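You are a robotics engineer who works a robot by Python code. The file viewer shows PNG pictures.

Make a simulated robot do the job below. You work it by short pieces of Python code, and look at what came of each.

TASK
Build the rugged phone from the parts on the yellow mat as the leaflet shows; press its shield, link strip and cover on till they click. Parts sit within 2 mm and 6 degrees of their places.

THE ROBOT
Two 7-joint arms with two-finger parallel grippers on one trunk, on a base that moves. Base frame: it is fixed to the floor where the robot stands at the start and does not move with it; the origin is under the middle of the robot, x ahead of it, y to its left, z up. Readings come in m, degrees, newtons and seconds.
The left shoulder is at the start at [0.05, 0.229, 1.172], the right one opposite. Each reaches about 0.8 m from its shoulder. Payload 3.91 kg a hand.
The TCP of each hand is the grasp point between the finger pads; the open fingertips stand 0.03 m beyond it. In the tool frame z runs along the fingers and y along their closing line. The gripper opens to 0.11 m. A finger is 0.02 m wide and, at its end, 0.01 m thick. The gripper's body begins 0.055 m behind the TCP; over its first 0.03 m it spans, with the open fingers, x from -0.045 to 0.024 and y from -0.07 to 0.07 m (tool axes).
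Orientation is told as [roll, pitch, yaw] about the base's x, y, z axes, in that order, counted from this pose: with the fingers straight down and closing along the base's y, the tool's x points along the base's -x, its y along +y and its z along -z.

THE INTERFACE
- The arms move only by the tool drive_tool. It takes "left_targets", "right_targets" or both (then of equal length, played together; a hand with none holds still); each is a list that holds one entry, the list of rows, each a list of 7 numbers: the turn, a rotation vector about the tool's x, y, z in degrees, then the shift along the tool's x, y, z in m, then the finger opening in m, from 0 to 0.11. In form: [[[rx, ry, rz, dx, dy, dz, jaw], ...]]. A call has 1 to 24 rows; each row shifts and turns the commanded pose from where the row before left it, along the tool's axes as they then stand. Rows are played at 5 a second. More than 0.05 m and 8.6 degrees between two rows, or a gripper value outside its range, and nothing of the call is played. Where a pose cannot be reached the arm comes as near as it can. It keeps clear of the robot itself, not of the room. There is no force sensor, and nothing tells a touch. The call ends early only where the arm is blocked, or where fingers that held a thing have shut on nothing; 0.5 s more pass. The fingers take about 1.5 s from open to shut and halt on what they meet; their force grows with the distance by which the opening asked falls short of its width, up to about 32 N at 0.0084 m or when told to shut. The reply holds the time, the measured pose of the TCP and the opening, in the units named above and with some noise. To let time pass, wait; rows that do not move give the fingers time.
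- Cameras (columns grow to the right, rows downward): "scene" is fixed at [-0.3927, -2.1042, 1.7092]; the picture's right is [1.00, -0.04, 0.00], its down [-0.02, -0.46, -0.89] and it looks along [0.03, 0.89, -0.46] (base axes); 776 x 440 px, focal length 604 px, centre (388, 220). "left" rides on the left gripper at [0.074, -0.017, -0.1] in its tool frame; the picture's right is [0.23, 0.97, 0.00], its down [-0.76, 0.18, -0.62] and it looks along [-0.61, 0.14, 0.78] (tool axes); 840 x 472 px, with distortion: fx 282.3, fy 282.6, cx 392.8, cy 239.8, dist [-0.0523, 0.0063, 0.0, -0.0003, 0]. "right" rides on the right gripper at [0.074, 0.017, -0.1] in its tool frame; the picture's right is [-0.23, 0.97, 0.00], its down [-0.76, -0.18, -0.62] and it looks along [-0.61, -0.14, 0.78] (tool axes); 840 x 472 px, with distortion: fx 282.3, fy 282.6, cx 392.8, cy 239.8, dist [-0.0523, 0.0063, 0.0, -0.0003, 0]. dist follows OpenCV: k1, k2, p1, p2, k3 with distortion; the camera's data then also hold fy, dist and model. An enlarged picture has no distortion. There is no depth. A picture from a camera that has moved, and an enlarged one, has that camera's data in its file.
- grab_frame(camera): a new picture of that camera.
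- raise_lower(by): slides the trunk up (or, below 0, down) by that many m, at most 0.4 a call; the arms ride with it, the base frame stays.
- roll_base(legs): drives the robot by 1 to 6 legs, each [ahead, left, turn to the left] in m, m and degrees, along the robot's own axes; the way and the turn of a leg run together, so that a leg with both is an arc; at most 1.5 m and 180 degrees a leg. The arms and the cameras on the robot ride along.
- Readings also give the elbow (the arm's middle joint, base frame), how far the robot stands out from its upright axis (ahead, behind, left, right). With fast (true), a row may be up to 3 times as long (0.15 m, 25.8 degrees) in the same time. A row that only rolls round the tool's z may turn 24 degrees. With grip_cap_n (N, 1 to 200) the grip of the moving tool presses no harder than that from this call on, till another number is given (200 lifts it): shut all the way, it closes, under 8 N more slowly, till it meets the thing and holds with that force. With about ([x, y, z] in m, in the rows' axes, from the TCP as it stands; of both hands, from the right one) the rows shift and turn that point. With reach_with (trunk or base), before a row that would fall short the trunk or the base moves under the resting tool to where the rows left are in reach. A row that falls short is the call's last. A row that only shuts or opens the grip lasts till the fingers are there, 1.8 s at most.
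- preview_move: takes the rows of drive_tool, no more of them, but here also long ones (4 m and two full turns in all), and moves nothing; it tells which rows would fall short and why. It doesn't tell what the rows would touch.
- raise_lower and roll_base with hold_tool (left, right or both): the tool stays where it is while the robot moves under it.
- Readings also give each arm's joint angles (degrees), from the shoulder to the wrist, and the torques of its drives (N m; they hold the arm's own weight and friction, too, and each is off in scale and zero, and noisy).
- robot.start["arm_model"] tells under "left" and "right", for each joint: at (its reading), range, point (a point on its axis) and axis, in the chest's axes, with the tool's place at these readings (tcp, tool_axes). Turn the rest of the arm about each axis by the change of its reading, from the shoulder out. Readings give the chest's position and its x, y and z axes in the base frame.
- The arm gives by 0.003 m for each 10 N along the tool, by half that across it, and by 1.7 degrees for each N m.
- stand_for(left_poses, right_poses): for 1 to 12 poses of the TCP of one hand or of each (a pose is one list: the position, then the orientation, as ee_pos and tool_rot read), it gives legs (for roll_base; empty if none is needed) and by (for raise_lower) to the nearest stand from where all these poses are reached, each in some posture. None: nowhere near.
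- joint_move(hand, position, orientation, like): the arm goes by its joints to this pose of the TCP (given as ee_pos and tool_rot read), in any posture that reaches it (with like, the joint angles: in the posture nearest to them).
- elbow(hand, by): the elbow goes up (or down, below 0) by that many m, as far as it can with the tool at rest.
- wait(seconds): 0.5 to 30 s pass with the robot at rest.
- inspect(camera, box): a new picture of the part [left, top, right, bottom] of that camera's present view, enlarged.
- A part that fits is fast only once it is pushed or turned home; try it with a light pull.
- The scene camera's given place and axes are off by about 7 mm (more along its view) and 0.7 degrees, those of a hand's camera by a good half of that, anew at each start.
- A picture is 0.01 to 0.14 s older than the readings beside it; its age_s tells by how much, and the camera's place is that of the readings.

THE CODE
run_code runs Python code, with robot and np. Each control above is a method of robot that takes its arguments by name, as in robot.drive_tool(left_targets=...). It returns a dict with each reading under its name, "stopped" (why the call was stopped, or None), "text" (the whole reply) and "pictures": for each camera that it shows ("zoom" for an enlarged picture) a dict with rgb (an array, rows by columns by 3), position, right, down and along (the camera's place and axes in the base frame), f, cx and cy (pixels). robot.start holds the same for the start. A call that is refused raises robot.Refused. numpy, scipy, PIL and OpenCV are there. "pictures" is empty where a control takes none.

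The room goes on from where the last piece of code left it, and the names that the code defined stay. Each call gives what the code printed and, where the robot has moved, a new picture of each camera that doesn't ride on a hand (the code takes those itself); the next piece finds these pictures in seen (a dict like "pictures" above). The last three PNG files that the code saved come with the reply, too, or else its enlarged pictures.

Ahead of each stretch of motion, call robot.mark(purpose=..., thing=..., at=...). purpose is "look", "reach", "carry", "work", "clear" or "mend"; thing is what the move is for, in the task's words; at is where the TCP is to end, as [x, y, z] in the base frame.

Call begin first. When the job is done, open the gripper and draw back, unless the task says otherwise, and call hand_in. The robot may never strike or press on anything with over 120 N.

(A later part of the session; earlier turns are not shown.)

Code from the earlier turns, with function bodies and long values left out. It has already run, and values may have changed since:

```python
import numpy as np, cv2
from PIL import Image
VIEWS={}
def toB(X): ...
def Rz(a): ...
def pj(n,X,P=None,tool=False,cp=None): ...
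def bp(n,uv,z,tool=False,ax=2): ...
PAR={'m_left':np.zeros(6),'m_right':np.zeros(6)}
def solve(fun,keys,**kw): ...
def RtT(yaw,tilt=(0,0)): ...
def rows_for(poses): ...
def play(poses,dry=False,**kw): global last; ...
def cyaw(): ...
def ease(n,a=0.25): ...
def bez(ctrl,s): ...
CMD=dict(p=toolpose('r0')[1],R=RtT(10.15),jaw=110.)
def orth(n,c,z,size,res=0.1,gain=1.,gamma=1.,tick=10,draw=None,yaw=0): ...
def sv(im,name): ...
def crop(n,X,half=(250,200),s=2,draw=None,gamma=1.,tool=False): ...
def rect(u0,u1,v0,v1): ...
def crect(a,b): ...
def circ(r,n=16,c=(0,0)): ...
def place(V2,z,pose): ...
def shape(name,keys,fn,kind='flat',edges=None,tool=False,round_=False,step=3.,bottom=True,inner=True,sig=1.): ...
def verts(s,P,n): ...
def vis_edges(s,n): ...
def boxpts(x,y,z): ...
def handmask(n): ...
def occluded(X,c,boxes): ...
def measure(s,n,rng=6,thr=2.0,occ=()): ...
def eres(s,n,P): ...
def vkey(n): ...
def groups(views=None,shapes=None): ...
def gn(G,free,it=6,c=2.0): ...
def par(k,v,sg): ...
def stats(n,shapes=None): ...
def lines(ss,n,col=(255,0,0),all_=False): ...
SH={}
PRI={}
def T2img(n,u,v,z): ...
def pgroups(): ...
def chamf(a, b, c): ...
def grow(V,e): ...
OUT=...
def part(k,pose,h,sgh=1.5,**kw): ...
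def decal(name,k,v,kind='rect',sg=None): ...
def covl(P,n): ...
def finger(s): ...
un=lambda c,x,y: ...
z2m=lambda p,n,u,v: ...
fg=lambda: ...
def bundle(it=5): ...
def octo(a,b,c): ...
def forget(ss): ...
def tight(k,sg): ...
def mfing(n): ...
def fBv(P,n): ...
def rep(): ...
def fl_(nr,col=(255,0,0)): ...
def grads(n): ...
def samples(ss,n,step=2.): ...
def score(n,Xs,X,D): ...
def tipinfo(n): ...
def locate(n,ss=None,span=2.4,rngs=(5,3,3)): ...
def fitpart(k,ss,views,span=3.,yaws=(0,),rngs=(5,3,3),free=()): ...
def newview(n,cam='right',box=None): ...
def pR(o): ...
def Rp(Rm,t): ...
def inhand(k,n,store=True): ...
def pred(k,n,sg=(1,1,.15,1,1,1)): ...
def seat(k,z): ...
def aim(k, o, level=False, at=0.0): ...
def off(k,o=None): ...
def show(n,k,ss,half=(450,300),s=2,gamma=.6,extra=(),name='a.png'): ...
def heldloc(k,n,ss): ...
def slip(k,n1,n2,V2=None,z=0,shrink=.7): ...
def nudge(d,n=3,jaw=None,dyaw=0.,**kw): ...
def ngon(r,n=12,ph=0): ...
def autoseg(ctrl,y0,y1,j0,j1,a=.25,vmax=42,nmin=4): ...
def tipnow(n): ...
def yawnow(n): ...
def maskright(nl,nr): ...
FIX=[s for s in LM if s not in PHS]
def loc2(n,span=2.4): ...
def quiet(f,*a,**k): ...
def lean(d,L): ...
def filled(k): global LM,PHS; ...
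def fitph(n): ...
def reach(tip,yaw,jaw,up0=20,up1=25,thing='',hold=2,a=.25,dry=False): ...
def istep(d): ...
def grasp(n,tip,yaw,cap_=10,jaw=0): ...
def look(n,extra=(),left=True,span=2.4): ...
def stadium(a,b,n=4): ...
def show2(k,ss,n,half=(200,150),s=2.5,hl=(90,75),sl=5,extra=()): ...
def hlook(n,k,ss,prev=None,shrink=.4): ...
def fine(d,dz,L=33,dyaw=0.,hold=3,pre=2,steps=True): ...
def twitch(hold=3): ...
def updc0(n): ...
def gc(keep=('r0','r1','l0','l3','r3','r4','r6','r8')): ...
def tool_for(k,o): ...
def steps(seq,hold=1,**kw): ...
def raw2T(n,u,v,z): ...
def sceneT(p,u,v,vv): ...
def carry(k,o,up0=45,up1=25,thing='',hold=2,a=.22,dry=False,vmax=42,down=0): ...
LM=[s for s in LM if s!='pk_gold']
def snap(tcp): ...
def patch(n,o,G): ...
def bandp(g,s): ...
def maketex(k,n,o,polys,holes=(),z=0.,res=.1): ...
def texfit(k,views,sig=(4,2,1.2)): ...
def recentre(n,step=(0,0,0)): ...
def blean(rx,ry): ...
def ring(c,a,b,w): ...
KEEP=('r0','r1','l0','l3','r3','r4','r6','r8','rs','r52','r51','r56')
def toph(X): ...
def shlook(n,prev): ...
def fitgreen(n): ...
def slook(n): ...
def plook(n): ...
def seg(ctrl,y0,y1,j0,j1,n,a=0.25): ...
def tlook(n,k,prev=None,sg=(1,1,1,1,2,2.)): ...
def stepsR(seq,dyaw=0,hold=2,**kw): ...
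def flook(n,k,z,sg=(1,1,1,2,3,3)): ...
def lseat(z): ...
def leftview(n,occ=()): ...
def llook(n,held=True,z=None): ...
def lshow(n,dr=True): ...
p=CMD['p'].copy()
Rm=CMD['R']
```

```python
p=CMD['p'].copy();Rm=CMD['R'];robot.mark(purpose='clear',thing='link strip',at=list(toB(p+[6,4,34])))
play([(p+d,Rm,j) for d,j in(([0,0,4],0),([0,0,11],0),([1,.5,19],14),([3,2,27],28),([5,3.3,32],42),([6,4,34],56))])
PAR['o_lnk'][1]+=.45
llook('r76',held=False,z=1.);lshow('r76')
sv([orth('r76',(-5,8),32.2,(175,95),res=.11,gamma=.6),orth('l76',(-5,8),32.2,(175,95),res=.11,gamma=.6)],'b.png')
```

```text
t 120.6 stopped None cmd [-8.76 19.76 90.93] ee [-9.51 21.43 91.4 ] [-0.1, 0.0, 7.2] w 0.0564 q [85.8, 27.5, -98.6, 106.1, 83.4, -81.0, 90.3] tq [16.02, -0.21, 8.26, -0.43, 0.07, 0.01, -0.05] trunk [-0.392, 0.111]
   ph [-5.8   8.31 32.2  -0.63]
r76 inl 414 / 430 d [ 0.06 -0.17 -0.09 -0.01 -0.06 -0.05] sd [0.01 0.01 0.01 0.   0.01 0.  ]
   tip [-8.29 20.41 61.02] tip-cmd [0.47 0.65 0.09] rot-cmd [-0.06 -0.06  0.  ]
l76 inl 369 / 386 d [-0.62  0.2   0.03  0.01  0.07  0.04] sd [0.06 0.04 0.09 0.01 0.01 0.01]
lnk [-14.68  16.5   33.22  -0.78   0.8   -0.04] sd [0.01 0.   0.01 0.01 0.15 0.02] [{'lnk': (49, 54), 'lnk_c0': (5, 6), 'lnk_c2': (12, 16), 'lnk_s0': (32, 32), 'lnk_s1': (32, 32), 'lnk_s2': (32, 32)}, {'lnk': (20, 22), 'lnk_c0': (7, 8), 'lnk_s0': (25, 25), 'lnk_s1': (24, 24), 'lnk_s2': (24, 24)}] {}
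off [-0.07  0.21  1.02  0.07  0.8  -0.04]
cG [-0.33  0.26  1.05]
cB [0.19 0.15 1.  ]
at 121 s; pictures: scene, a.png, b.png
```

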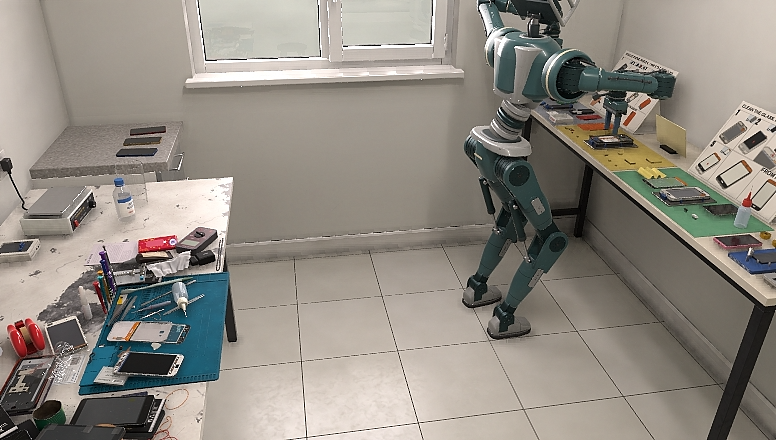

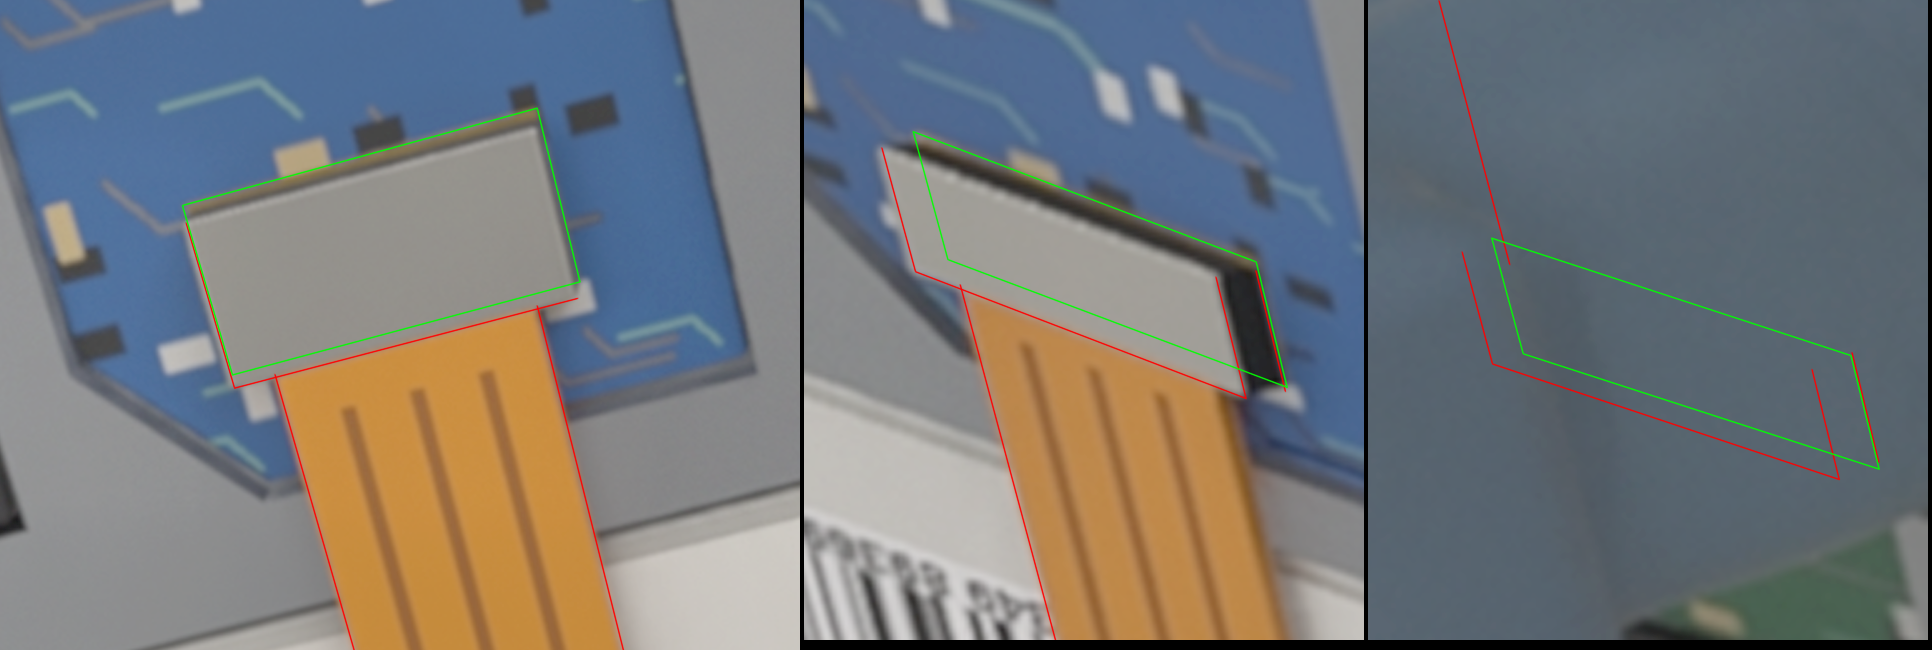

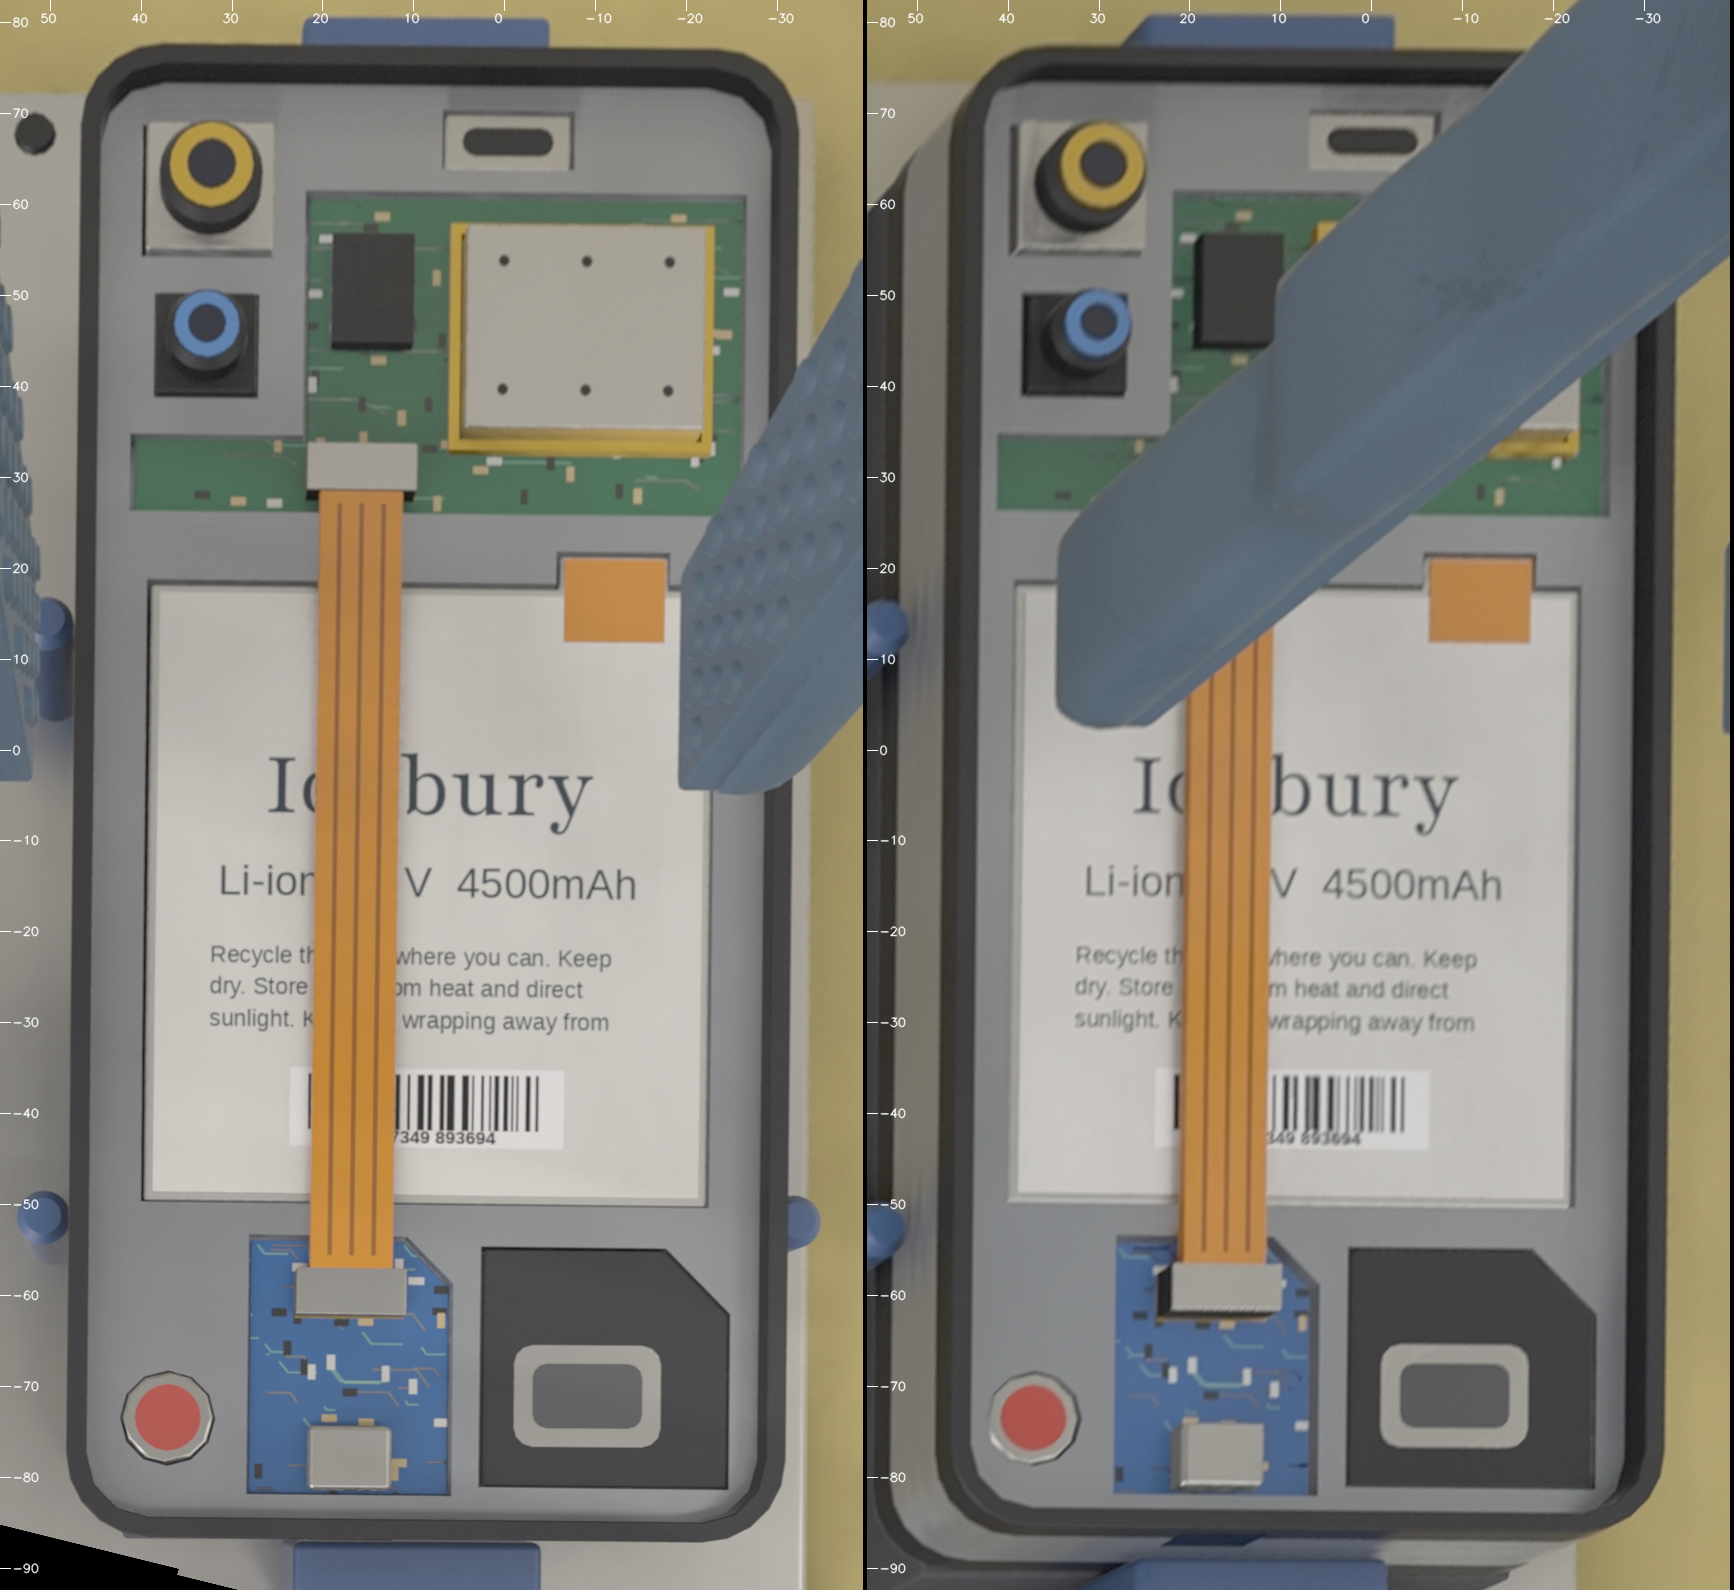

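```python
KEEP=KEEP+('r76','l76')
r=robot.grab_frame(camera='left');Image.fromarray(r['pictures']['left']['rgb']).save('c.png')
sv([orth(n,(35,204),16.45,(180,96),res=.2,gamma=.6) for n in ['r0','r1','r3','l76']],'a.png')
r=robot.grab_frame(camera='right');Image.fromarray(r['pictures']['right']['rgb']).save('b.png')
print(SH['covl']['fn'](PAR,'r0'),SH['covl'],[k for k in PAR if 'cov' in k], OUT.keys(),SH['rimO']['keys'],[PAR[k] for k in SH['rimO']['keys']], verts('rimO',PAR,'r76').shape)
```

```text
(array([[-26.88, 176.35,  16.45],
       [-24.88, 176.34,  16.45],
       [-24.56, 232.6 ,  16.45],
       [-26.56, 232.61,  16.45],
       [-19.59, 176.31,  16.45],
       [-17.59, 176.29,  16.45],
       [-17.27, 232.55,  16.45],
       [-19.27, 232.57,  16.45],
       [-12.3 , 176.26,  16.45],
       [-10.3 , 176.25,  16.45],
       [ -9.98, 232.51,  16.45],
       [-11.99, 232.52,  16.45],
       [ -5.02, 176.22,  16.45],
       [ -3.01, 176.21,  16.45],
       [ -2.69, 232.47,  16.45],
       [ -4.7 , 232.48,  16.45],
       [  2.27, 176.18,  16.45],
       [  4.28, 176.17,  16.45],
       [  4.6 , 232.43,  16.45],
       [  2.59, 232.44,  16.45],
       [  9.56, 176.14,  16.45],
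       [ 11.57, 176.13,  16.45],
       [ 11.88, 232.39,  16.45],
       [  9.88, 232.4 ,  16.45],
       [ 16.85, 176.1 ,  16.45],
       [ 18.85, 176.09,  16.45],
       [ 19.17, 232.35,  16.45],
       [ 17.17, 232.36,  16.45],
       [ 24.14, 176.06,  16.45],
       [ 26.14, 176.05,  16.45],
       [ 26.46, 232.31,  16.45],
       [ 24.46, 232.32,  16.45],
       [ 31.43, 176.02,  16.45],
       [ 33.43, 176.01,  16.45],
       [ 33.75, 232.27,  16.45],
       [ 31.75, 232.28,  16.45],
       [ 38.72, 175.98,  16.45],
       [ 40.72, 175.96,  16.45],
       [ 41.04, 232.22,  16.45],
       [ 39.03, 232.24,  16.45],
       [ 46.  , 175.93,  16.45],
       [ 48.01, 175.92,  16.45],
       [ 48.33, 232.18,  16.45],
       [ 46.32, 232.19,  16.45]]), None) {'keys': ['o_cov', 'cl'], 'fn': <function covl at 0x7f8261b0fe20>, 'kind': 'flat', 'edges': [0, 1, 2, 4, 5, 6, 8, 9, 10, 12, 13, 14, 16, 17, 18, 20, 21, 22, 24, 25, 26, 28, 29, 30, 32, 33, 34, 36, 37, 38, 40, 41, 42], 'tool': False, 'round': False, 'step': 14, 'bottom': True, 'inner': True, 'sig': 1.0} ['p_covw', 'o_cov'] dict_keys(['gold', 'bcam', 'ear', 'spk', 'blue', 'motor', 'green', 'bat', 'shd', 'lnk']) ['rim', 'ph'] [array([157.67,  73.64,   2.27,   2.17]), array([-5.8 ,  8.31, 32.2 , -0.63])] (16, 3)
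at 121 s; pictures: c.png, a.png, b.png
```

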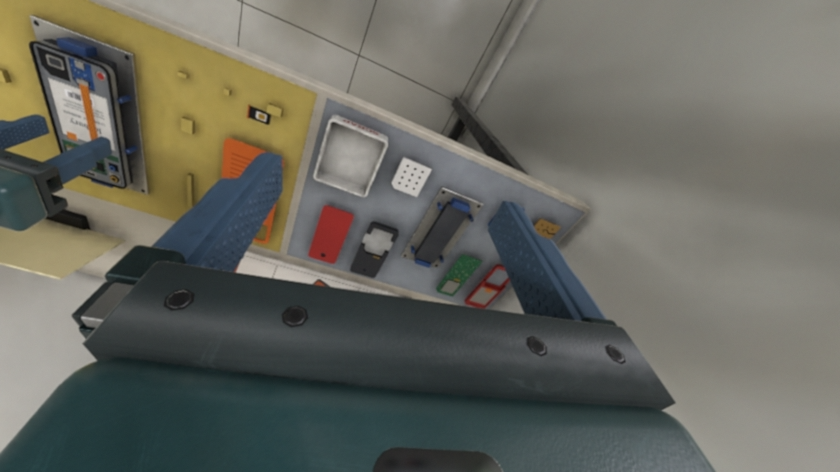

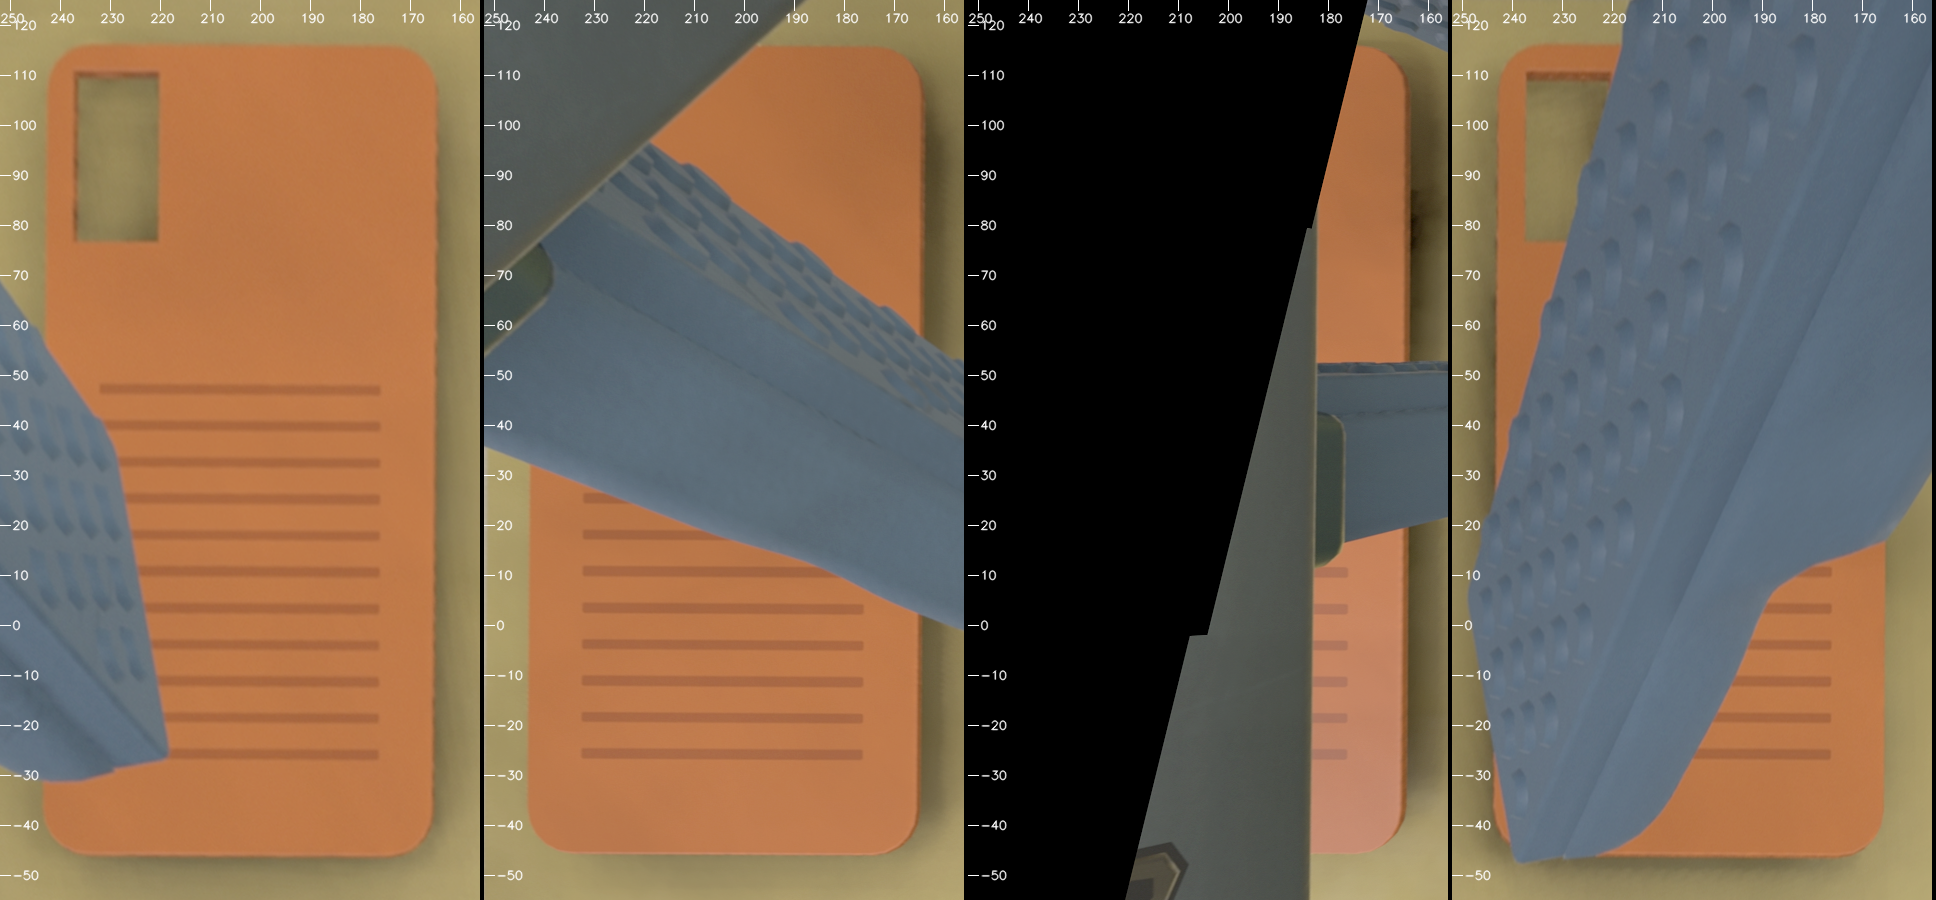

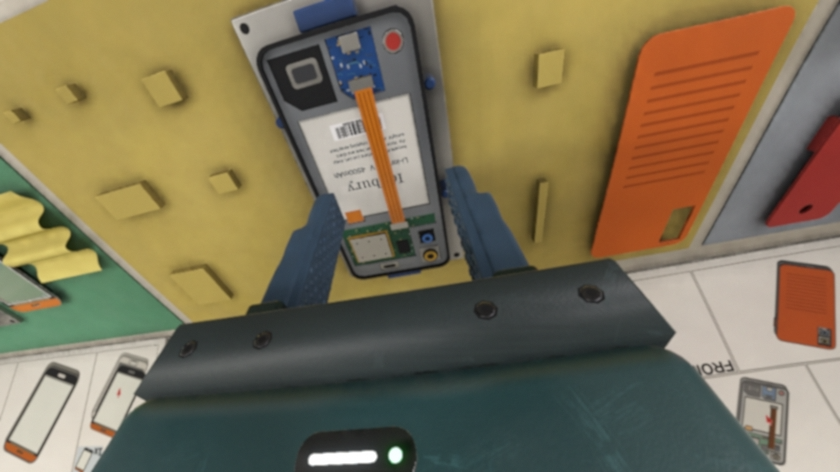

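```python
def octo(a,b,c): return np.array([[-a+c,-b],[a-c,-b],[a,-b+c],[a,b-c],[a-c,b],[-a+c,b],[-a,b-c],[-a,-b+c]],float)
oc=PAR['o_cov'].copy();OUT['cov']=octo(81,39,10);part('cov',oc[:4],2.3,.4,edges=[0,2,4,6],step=5.)
par('cov_w',[58.5,25,34,17],[1,1,.5,.5]);shape('cov_w',['cov_w','o_cov','h_cov'],lambda P,n:tuple(place(crect(*P['cov_w'][2:])+P['cov_w'][:2],z,P['o_cov']) for z in(0,-P['h_cov'][0])),'pocket')
CV=['cov','cov_w','covl'];print(PAR['cl'],PRI.get('cl'))
q=newview('r76b',box=[560,0,840,280]);q['same']='r76'
fitpart('cov',CV,['r76b','r0','r1','r3','l76'],span=0,rngs=(5,3,3),free=['h_cov','cov_w','cl'])
o=PAR['o_cov'];tipC=o[:3]+Rz(o[3])@[-2.8,0,0];tipC[2]=13.9
reach(tipC,o[3],90,up0=8,up1=40,thing='cover',hold=3,dry=True)
show('r76b','cov',CV,half=(600,600),s=1.2)
```

```text
[-60.91   7.29   1.    28.13] (array([-61.  ,   7.35,   1.  ,  28.  ]), array([2. , 0.2, 0.3, 1. ]))
cov [ 35.17 204.21  16.26  -0.35   0.     0.  ] sd [0.02 0.02 0.02 0.01 0.   0.  ] [{'cov': (54, 82), 'cov_w': (28, 28), 'covl': (44, 55)}, {'cov': (17, 17), 'cov_w': (15, 15), 'covl': (34, 34)}, {'cov': (35, 48), 'covl': (25, 25)}, {'cov': (19, 38)}, {'cov': (7, 7), 'cov_w': (10, 10), 'covl': (1, 3)}] {'h_cov': array([ 2.05, -0.03]), 'cov_w': array([58.48, 24.97, 34.  , 17.11]), 'cl': array([-60.84,   7.3 ,   1.  ,  28.13])}
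[[ -8.6  20.3  91.6  -0.8  56. ]
 [ -7.1  27.3  92.7  -0.8  56. ]
 [ -1.5  52.4  92.3  -0.7  67.3]
 [  6.9  89.9  89.2  -0.7  78.7]
 [ 15.5 128.7  83.8  -0.6  90. ]
 [ 22.9 161.9  76.7  -0.5  90. ]
 [ 28.2 185.7  68.3  -0.5  90. ]
 [ 31.1 198.9  59.3  -0.4  90. ]
 [ 32.1 203.3  50.6  -0.4  90. ]
 [ 32.2 203.8  45.4  -0.4  90. ]
 [ 32.2 203.8  43.6  -0.4  90. ]
 [ 32.2 203.8  43.6  -0.4  90. ]
 [ 32.2 203.8  43.6  -0.4  90. ]
 [ 32.2 203.8  43.6  -0.4  90. ]]
every row is in reach
at 121 s; pictures: scene, a.png
```

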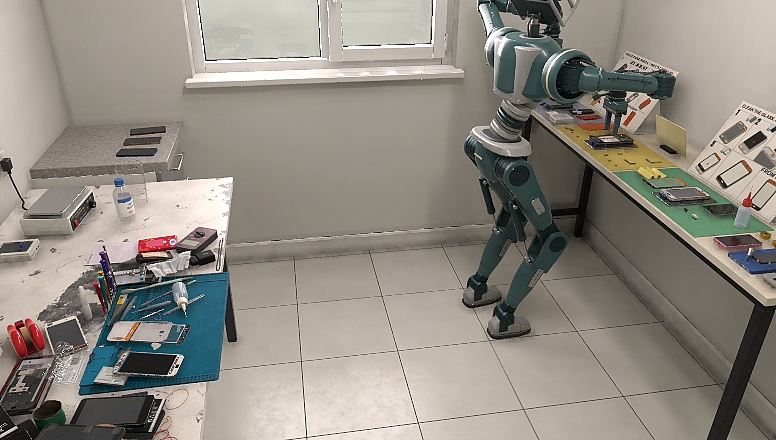

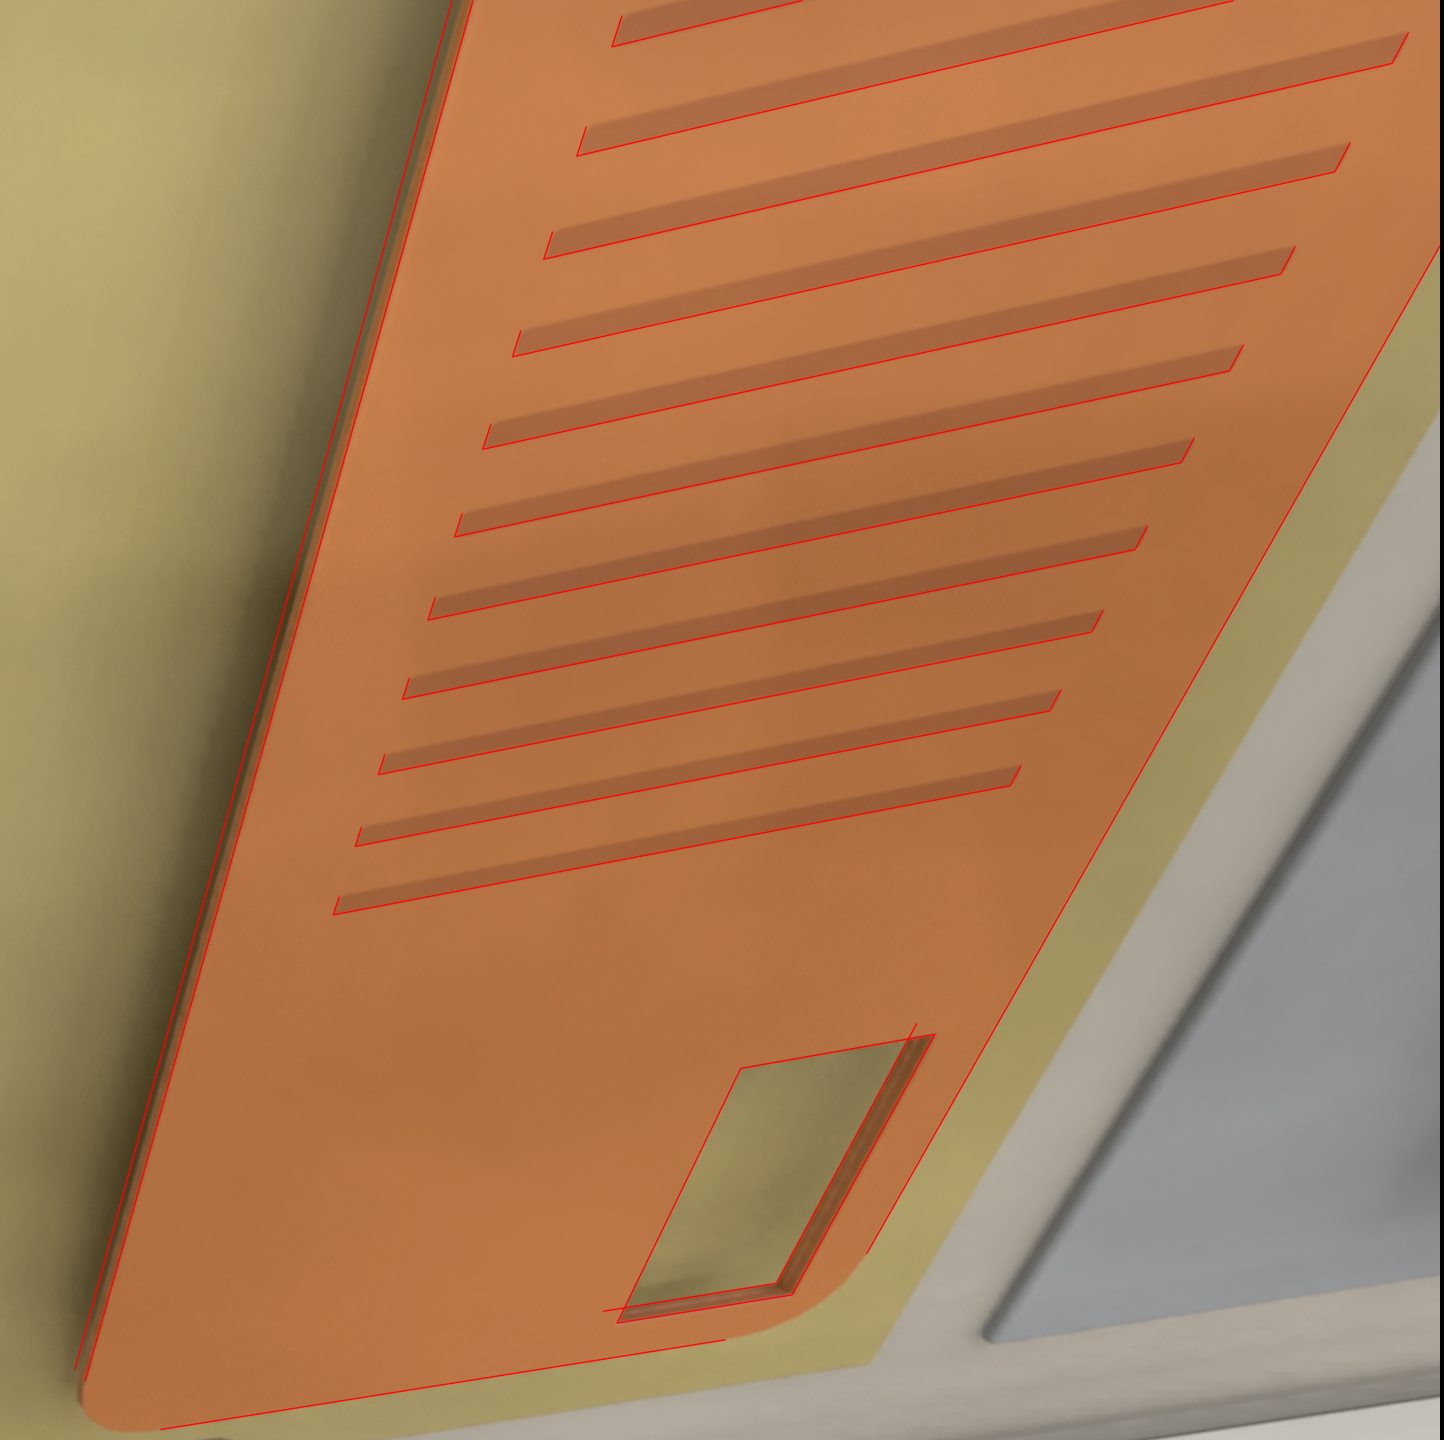

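```python
tipC[2]=13.6
reach(tipC,o[3],90,up0=8,up1=44,thing='cover',hold=3)
gc(KEEP);newview('r77');locate('r77',LM+['cov','cov_w']);print(yawnow('r77'),(tipnow('r77')-o[:3])@Rz(o[3]))
show('r77','cov',CV,half=(850,800),s=1.)
```

```text
t 123.5 stopped None cmd [ 32.21 203.79  43.3 ] ee [ 31.12 204.16  42.6 ] [0.2, -0.3, 7.6] w 0.0902 q [78.9, -9.7, -98.8, 55.9, 84.5, -78.2, 77.5] tq [18.38, -1.9, 6.43, -0.16, 0.06, 0.01, 0.02] trunk [-0.392, 0.111]
r77 inl 114 / 132 d [ 0.5  -0.48  0.57  0.05 -0.05  0.03] sd [0.01 0.02 0.01 0.03 0.02 0.01]
   tip [ 32.51 203.57  13.31] tip-cmd [ 0.3  -0.23  0.01] rot-cmd [ 0.04 -0.17  0.  ]
-0.3493221076369985 [-2.66 -0.66 -2.96]
at 124 s; pictures: scene, a.png
```

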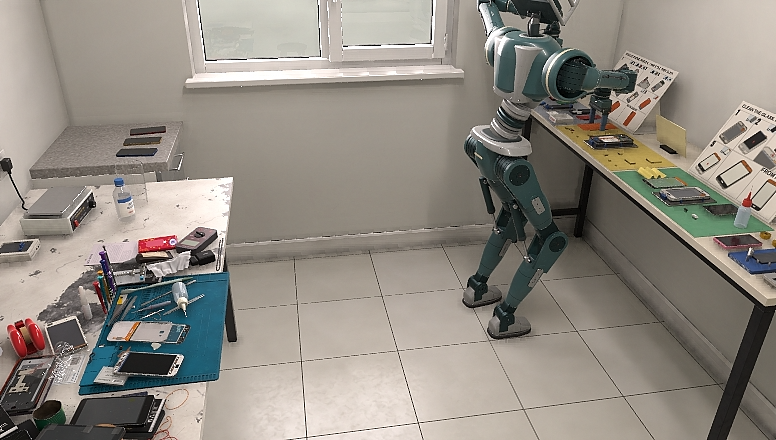

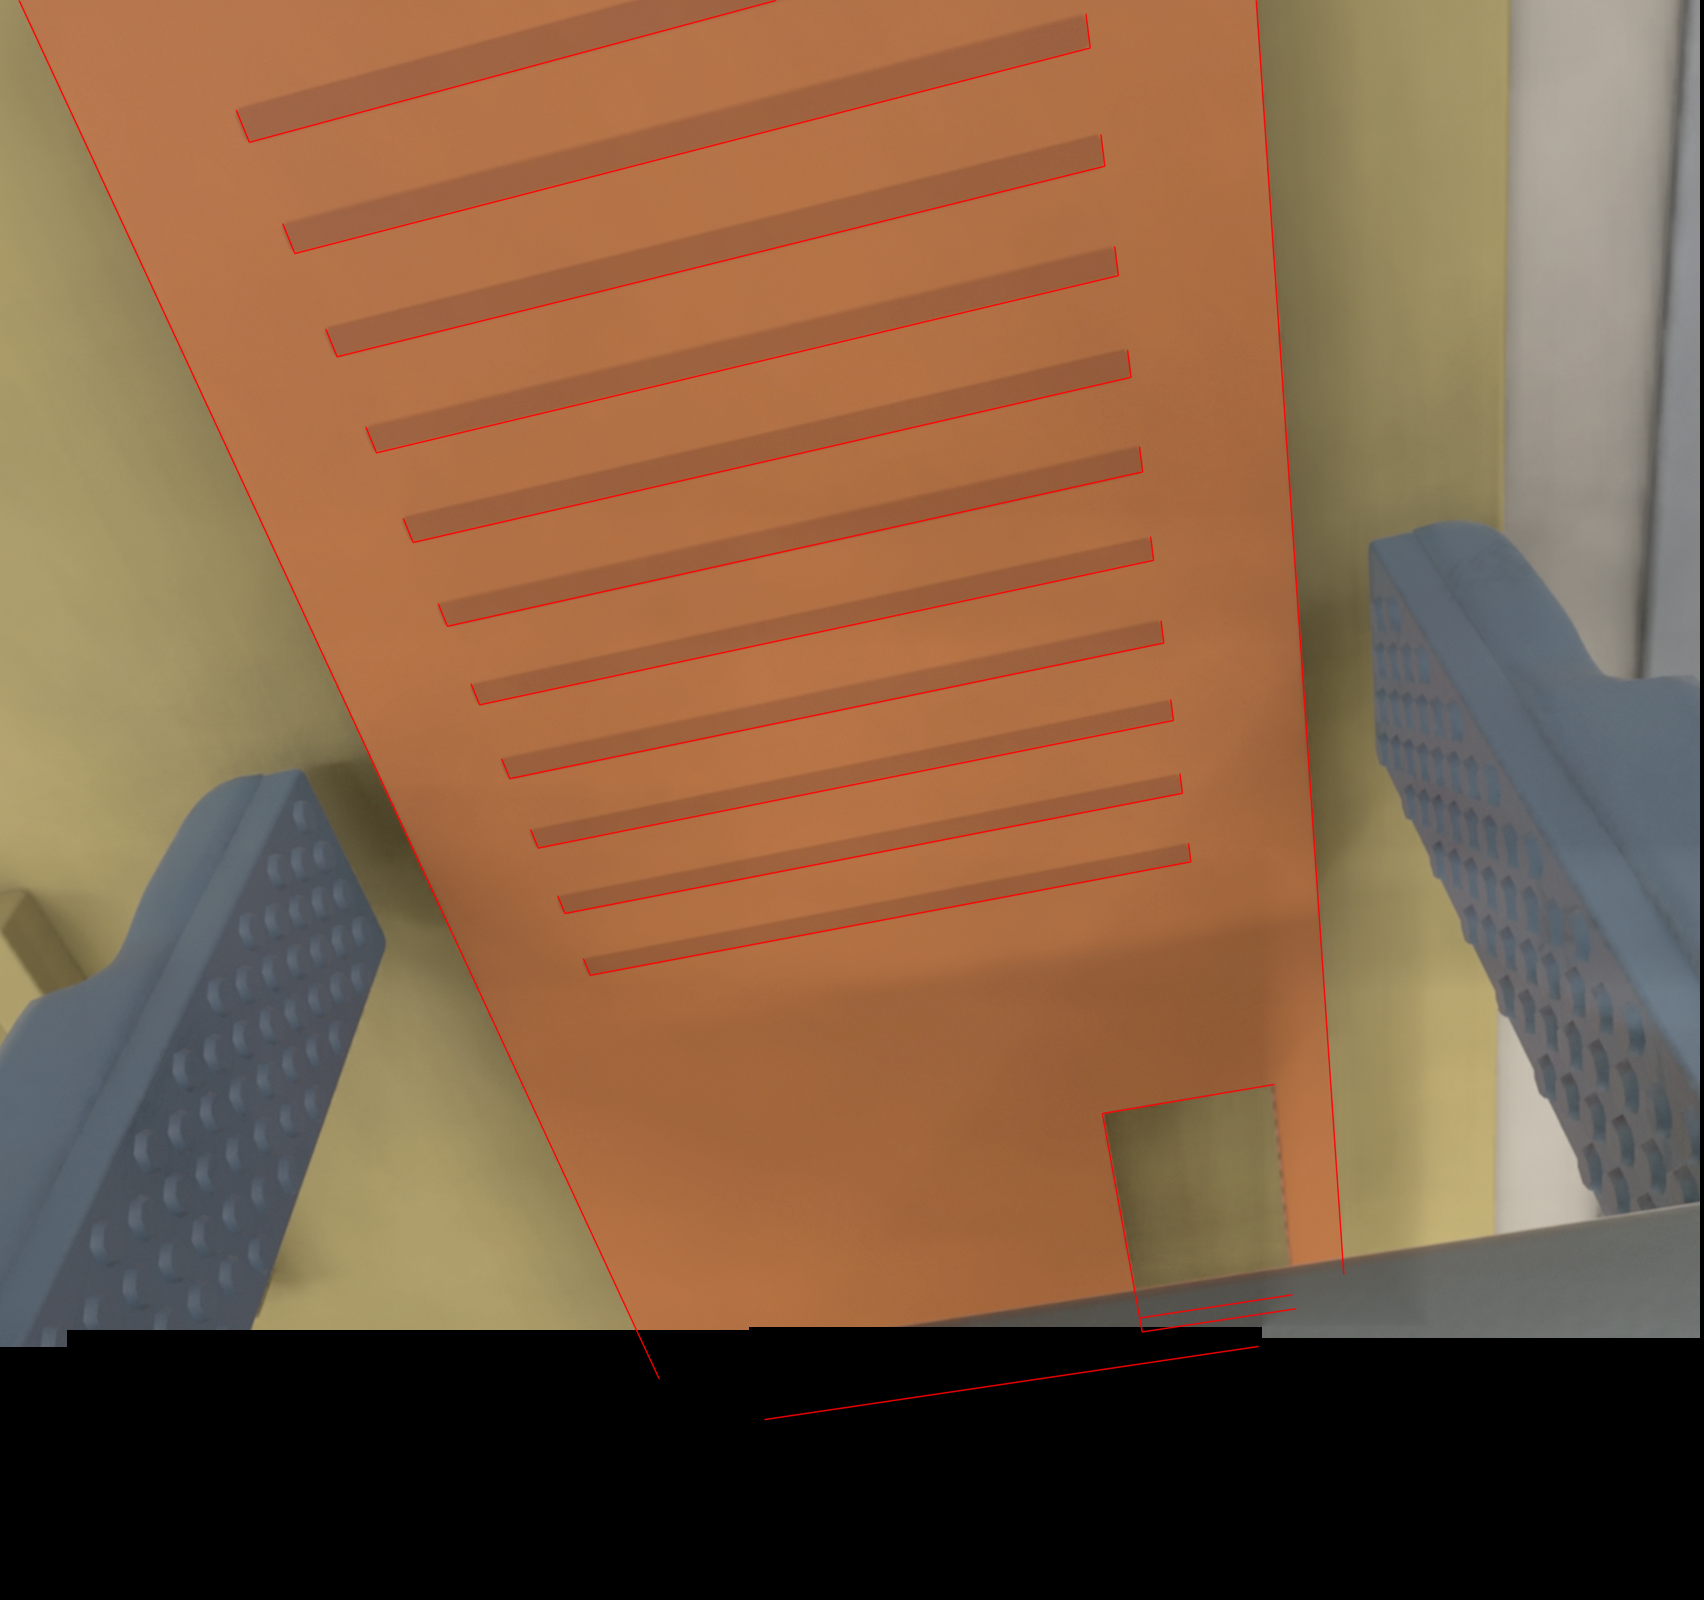

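```python
for L_ in(LM,FIX):
    if 'covl' in L_: L_.remove('covl')
SH['covl']['static']=False
fitpart('cov',CV,['r77','r76b','r0','r1','r3','l76'],span=0,rngs=(3,),free=['h_cov','cov_w','cl'])
play([(CMD['p'],CMD['R'],0)],grip_cap_n=15)
newview('r78');PAR['v_r78']=PAR['v_r77'].copy();PRI['v_r78']=(PAR['v_r77'].copy(),PRI['v_r78'][1]*.4);locate('r78',LM,span=0)
par('o_cov',PAR['o_cov'],(1,1,1,2,2,2));fitpart('cov',CV,['r78'],span=1.2,yaws=(-.3,0,.3),rngs=(5,3,3));inhand('cov','r78')
PAR['pk_cov']=np.array([0,0,0.])
carry('cov',seat('cov',8),up0=55,up1=30,thing='cover',dry=True,hold=3,vmax=34)
show('r78','cov',CV,half=(850,800),s=.6)
```

```text
cov [ 35.17 204.21  16.26  -0.36   0.     0.  ] sd [0.01 0.   0.01 0.   0.   0.  ] [{'cov': (59, 59), 'cov_w': (9, 9), 'covl': (43, 55)}, {'cov': (54, 82), 'cov_w': (28, 28), 'covl': (44, 55)}, {'cov': (17, 17), 'cov_w': (15, 15), 'covl': (34, 34)}, {'cov': (35, 48), 'covl': (25, 25)}, {'cov': (19, 38)}, {'cov': (7, 7), 'cov_w': (10, 10), 'covl': (1, 3)}] {'h_cov': array([ 2.05, -0.03]), 'cov_w': array([58.47, 25.  , 34.  , 17.06]), 'cl': array([-60.85,   7.3 ,   1.  ,  28.13])}
t 124.7 stopped None cmd [ 32.21 203.79  43.3 ] ee [ 31.21 204.14  42.7 ] [0.2, -0.3, 7.6] w 0.0774 q [79.0, -9.7, -98.7, 55.9, 84.5, -78.2, 77.5] tq [17.71, -2.23, 6.48, -0.29, 0.04, 0.04, 0.0] trunk [-0.392, 0.111]
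r78 inl 14 / 14 d [ 0.61 -0.57  0.32  0.05 -0.05  0.04] sd [0.08 0.05 0.05 0.04 0.04 0.03]
   tip [ 32.69 203.44  13.21] tip-cmd [ 0.48 -0.35 -0.09] rot-cmd [ 0.05 -0.2   0.01]
cov [ 35.25 203.49  16.04  -0.34  -0.06  -0.  ] sd [0.   0.01 0.01 0.01 0.04 0.02] [{'cov': (49, 49), 'cov_w': (9, 9), 'covl': (42, 55)}] {}
   in hand [-2.57  0.07 -2.82 -0.   -0.12  0.19]
want [620.57 202.03 882.38] -0.6244417006362227
[[ 32.2 203.8  45.7  -0.4   0. ]
 [ 32.1 203.4  52.7  -0.4   0. ]
 [ 31.4 200.   63.1  -0.4   0. ]
 [ 29.  188.3  73.7  -0.4   0. ]
 [ 24.6 167.3  81.6  -0.4   0. ]
 [ 18.7 138.7  86.6  -0.5   0. ]
 [ 11.8 105.8  88.8  -0.5   0. ]
 [  5.   72.9  88.4  -0.5   0. ]
 [ -0.9  44.3  85.7  -0.5   0. ]
 [ -5.3  23.4  81.3  -0.6   0. ]
 [ -7.7  11.6  75.7  -0.6   0. ]
 [ -8.4   8.2  70.8  -0.6   0. ]
 [ -8.5   7.8  68.   -0.6   0. ]
 [ -8.5   7.8  67.1  -0.6   0. ]
 [ -8.5   7.8  67.1  -0.6   0. ]
 [ -8.5   7.8  67.1  -0.6   0. ]
 [ -8.5   7.8  67.1  -0.6   0. ]]
every row is in reach
at 125 s; pictures: scene, a.png
```

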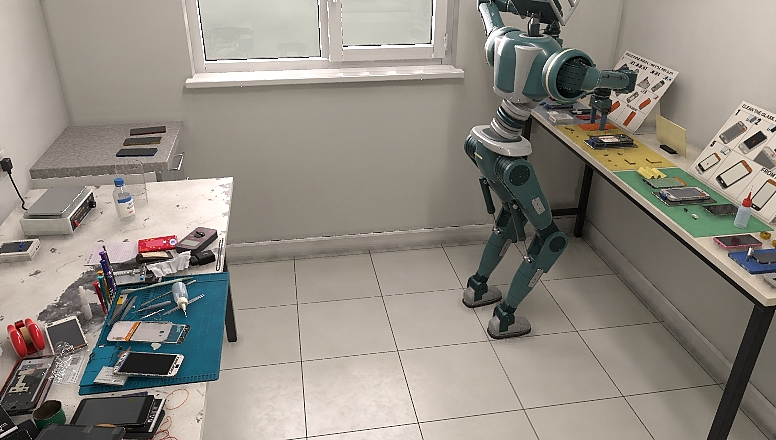

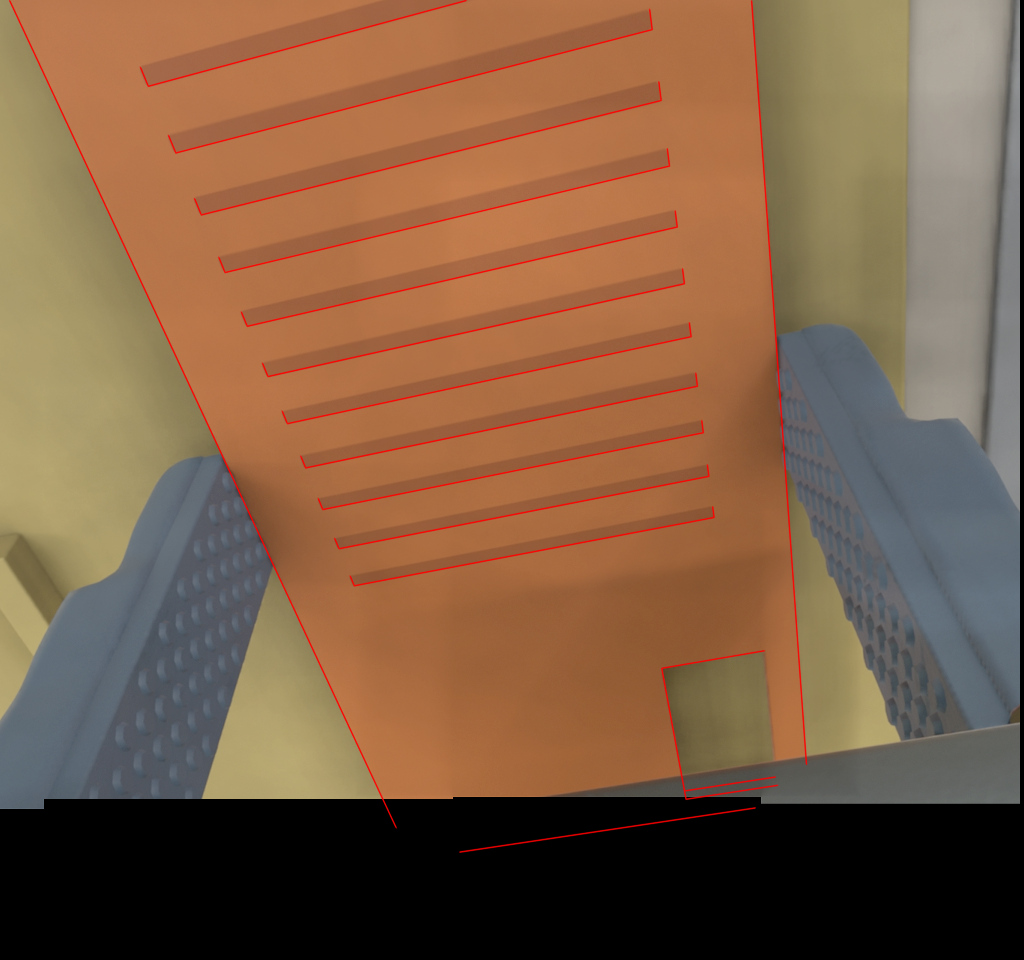

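```python
carry('cov',seat('cov',7.8),up0=55,up1=30,thing='cover',hold=3,vmax=34)
print({s:SH[s].get('static') for s in FIX})
def clook(n,held=True,z=None):
    newview(n)
    if held: pred('cov',n)
    else: PAR['o_cov']=np.r_[PAR['o_cov'][:2],32.2+z,PAR['o_cov'][3],0,0]
    VIEWS[n]['occ']=[pj(n,verts('cov',PAR,n))];print(locate(n,FIX));updc0(n)
    if held: pred('cov',n)
    par('o_cov',PAR['o_cov'],(1,1,1,1,1,1));quiet(fitpart,'cov',CV,[n],span=1.,yaws=(-.3,0,.3),rngs=(6,3,3))
    l='l'+n[1:];newview(l,'left');PAR['v_'+l]=PAR['v_l76'].copy();PRI['v_'+l]=(PAR['v_l76'].copy(),np.array([.5,.3,.3,.05,.05,.05]));maskright(l,n)
    VIEWS[l]['occ']=[pj(l,verts('cov',PAR,l))];locate(l,FIX,span=0,rngs=(4,3))
    fitpart('cov',CV,[n,l],span=0,rngs=(3,3));off('cov')
    if held: inhand('cov',n)
clook('r79')
sv([crop('l79',PAR['o_cov'][:3],(330,330),2.5,gamma=.6,draw=lines(['cov','cov_w'],'l79')+lines(['rimO'],'l79',(0,255,0)))],'a.png')
```

```text
want [620.57 202.03 882.18] -0.6244417006362227
t 128.2 stopped None cmd [-8.52  7.84 66.88] ee [-8.11  8.41 67.6 ] [0.1, -0.1, 7.2] w 0.0774 q [83.8, 29.3, -101.0, 106.6, 80.5, -78.1, 89.8] tq [15.95, -1.03, 7.97, 0.04, 0.06, 0.01, -0.01] trunk [-0.392, 0.111]
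{'sFL': True, 'sNL': True, 'sNR': True, 'sFR': True, 'mat': True, 'bar': True, 'pS': True, 'pA': True, 'pB': True, 'pC': True, 'pD': True}
r79 inl 68 / 73 d [-0.42 -0.43  0.4   0.06 -0.03 -0.  ] sd [0.04 0.03 0.02 0.01 0.03 0.01]
   tip [-8.62  8.19 37.62] tip-cmd [-0.1   0.35  0.74] rot-cmd [ 0.11 -0.15 -0.23]
{'sNR': (11, 12), 'bar': (24, 25), 'pA': (16, 16), 'pB': (17, 20)}
   base [620.26 201.84 882.62] cmd [620.47 201.58 881.88] act-aim [ 0.26 -0.16  0.62]
l79 inl 138 / 144 d [-0.53  0.18 -0.02  0.01  0.09  0.04] sd [0.07 0.06 0.12 0.01 0.01 0.01]
cov [-6.05  8.21 40.39 -0.86 -0.02  0.1 ] sd [0.01 0.01 0.01 0.01 0.02 0.01] [{'cov': (49, 49), 'cov_w': (6, 9), 'covl': (42, 55)}, {'cov': (40, 66), 'cov_w': (28, 29), 'covl': (39, 50)}] {}
   bottom centre - seat [-0.26 -0.09  6.14] top [-0.26 -0.09  8.19] yaw -0.23 tilt [-0.02  0.1 ]
   in hand [-2.57  0.07 -2.77 -0.   -0.14  0.25]
at 128 s; pictures: scene, a.png
```

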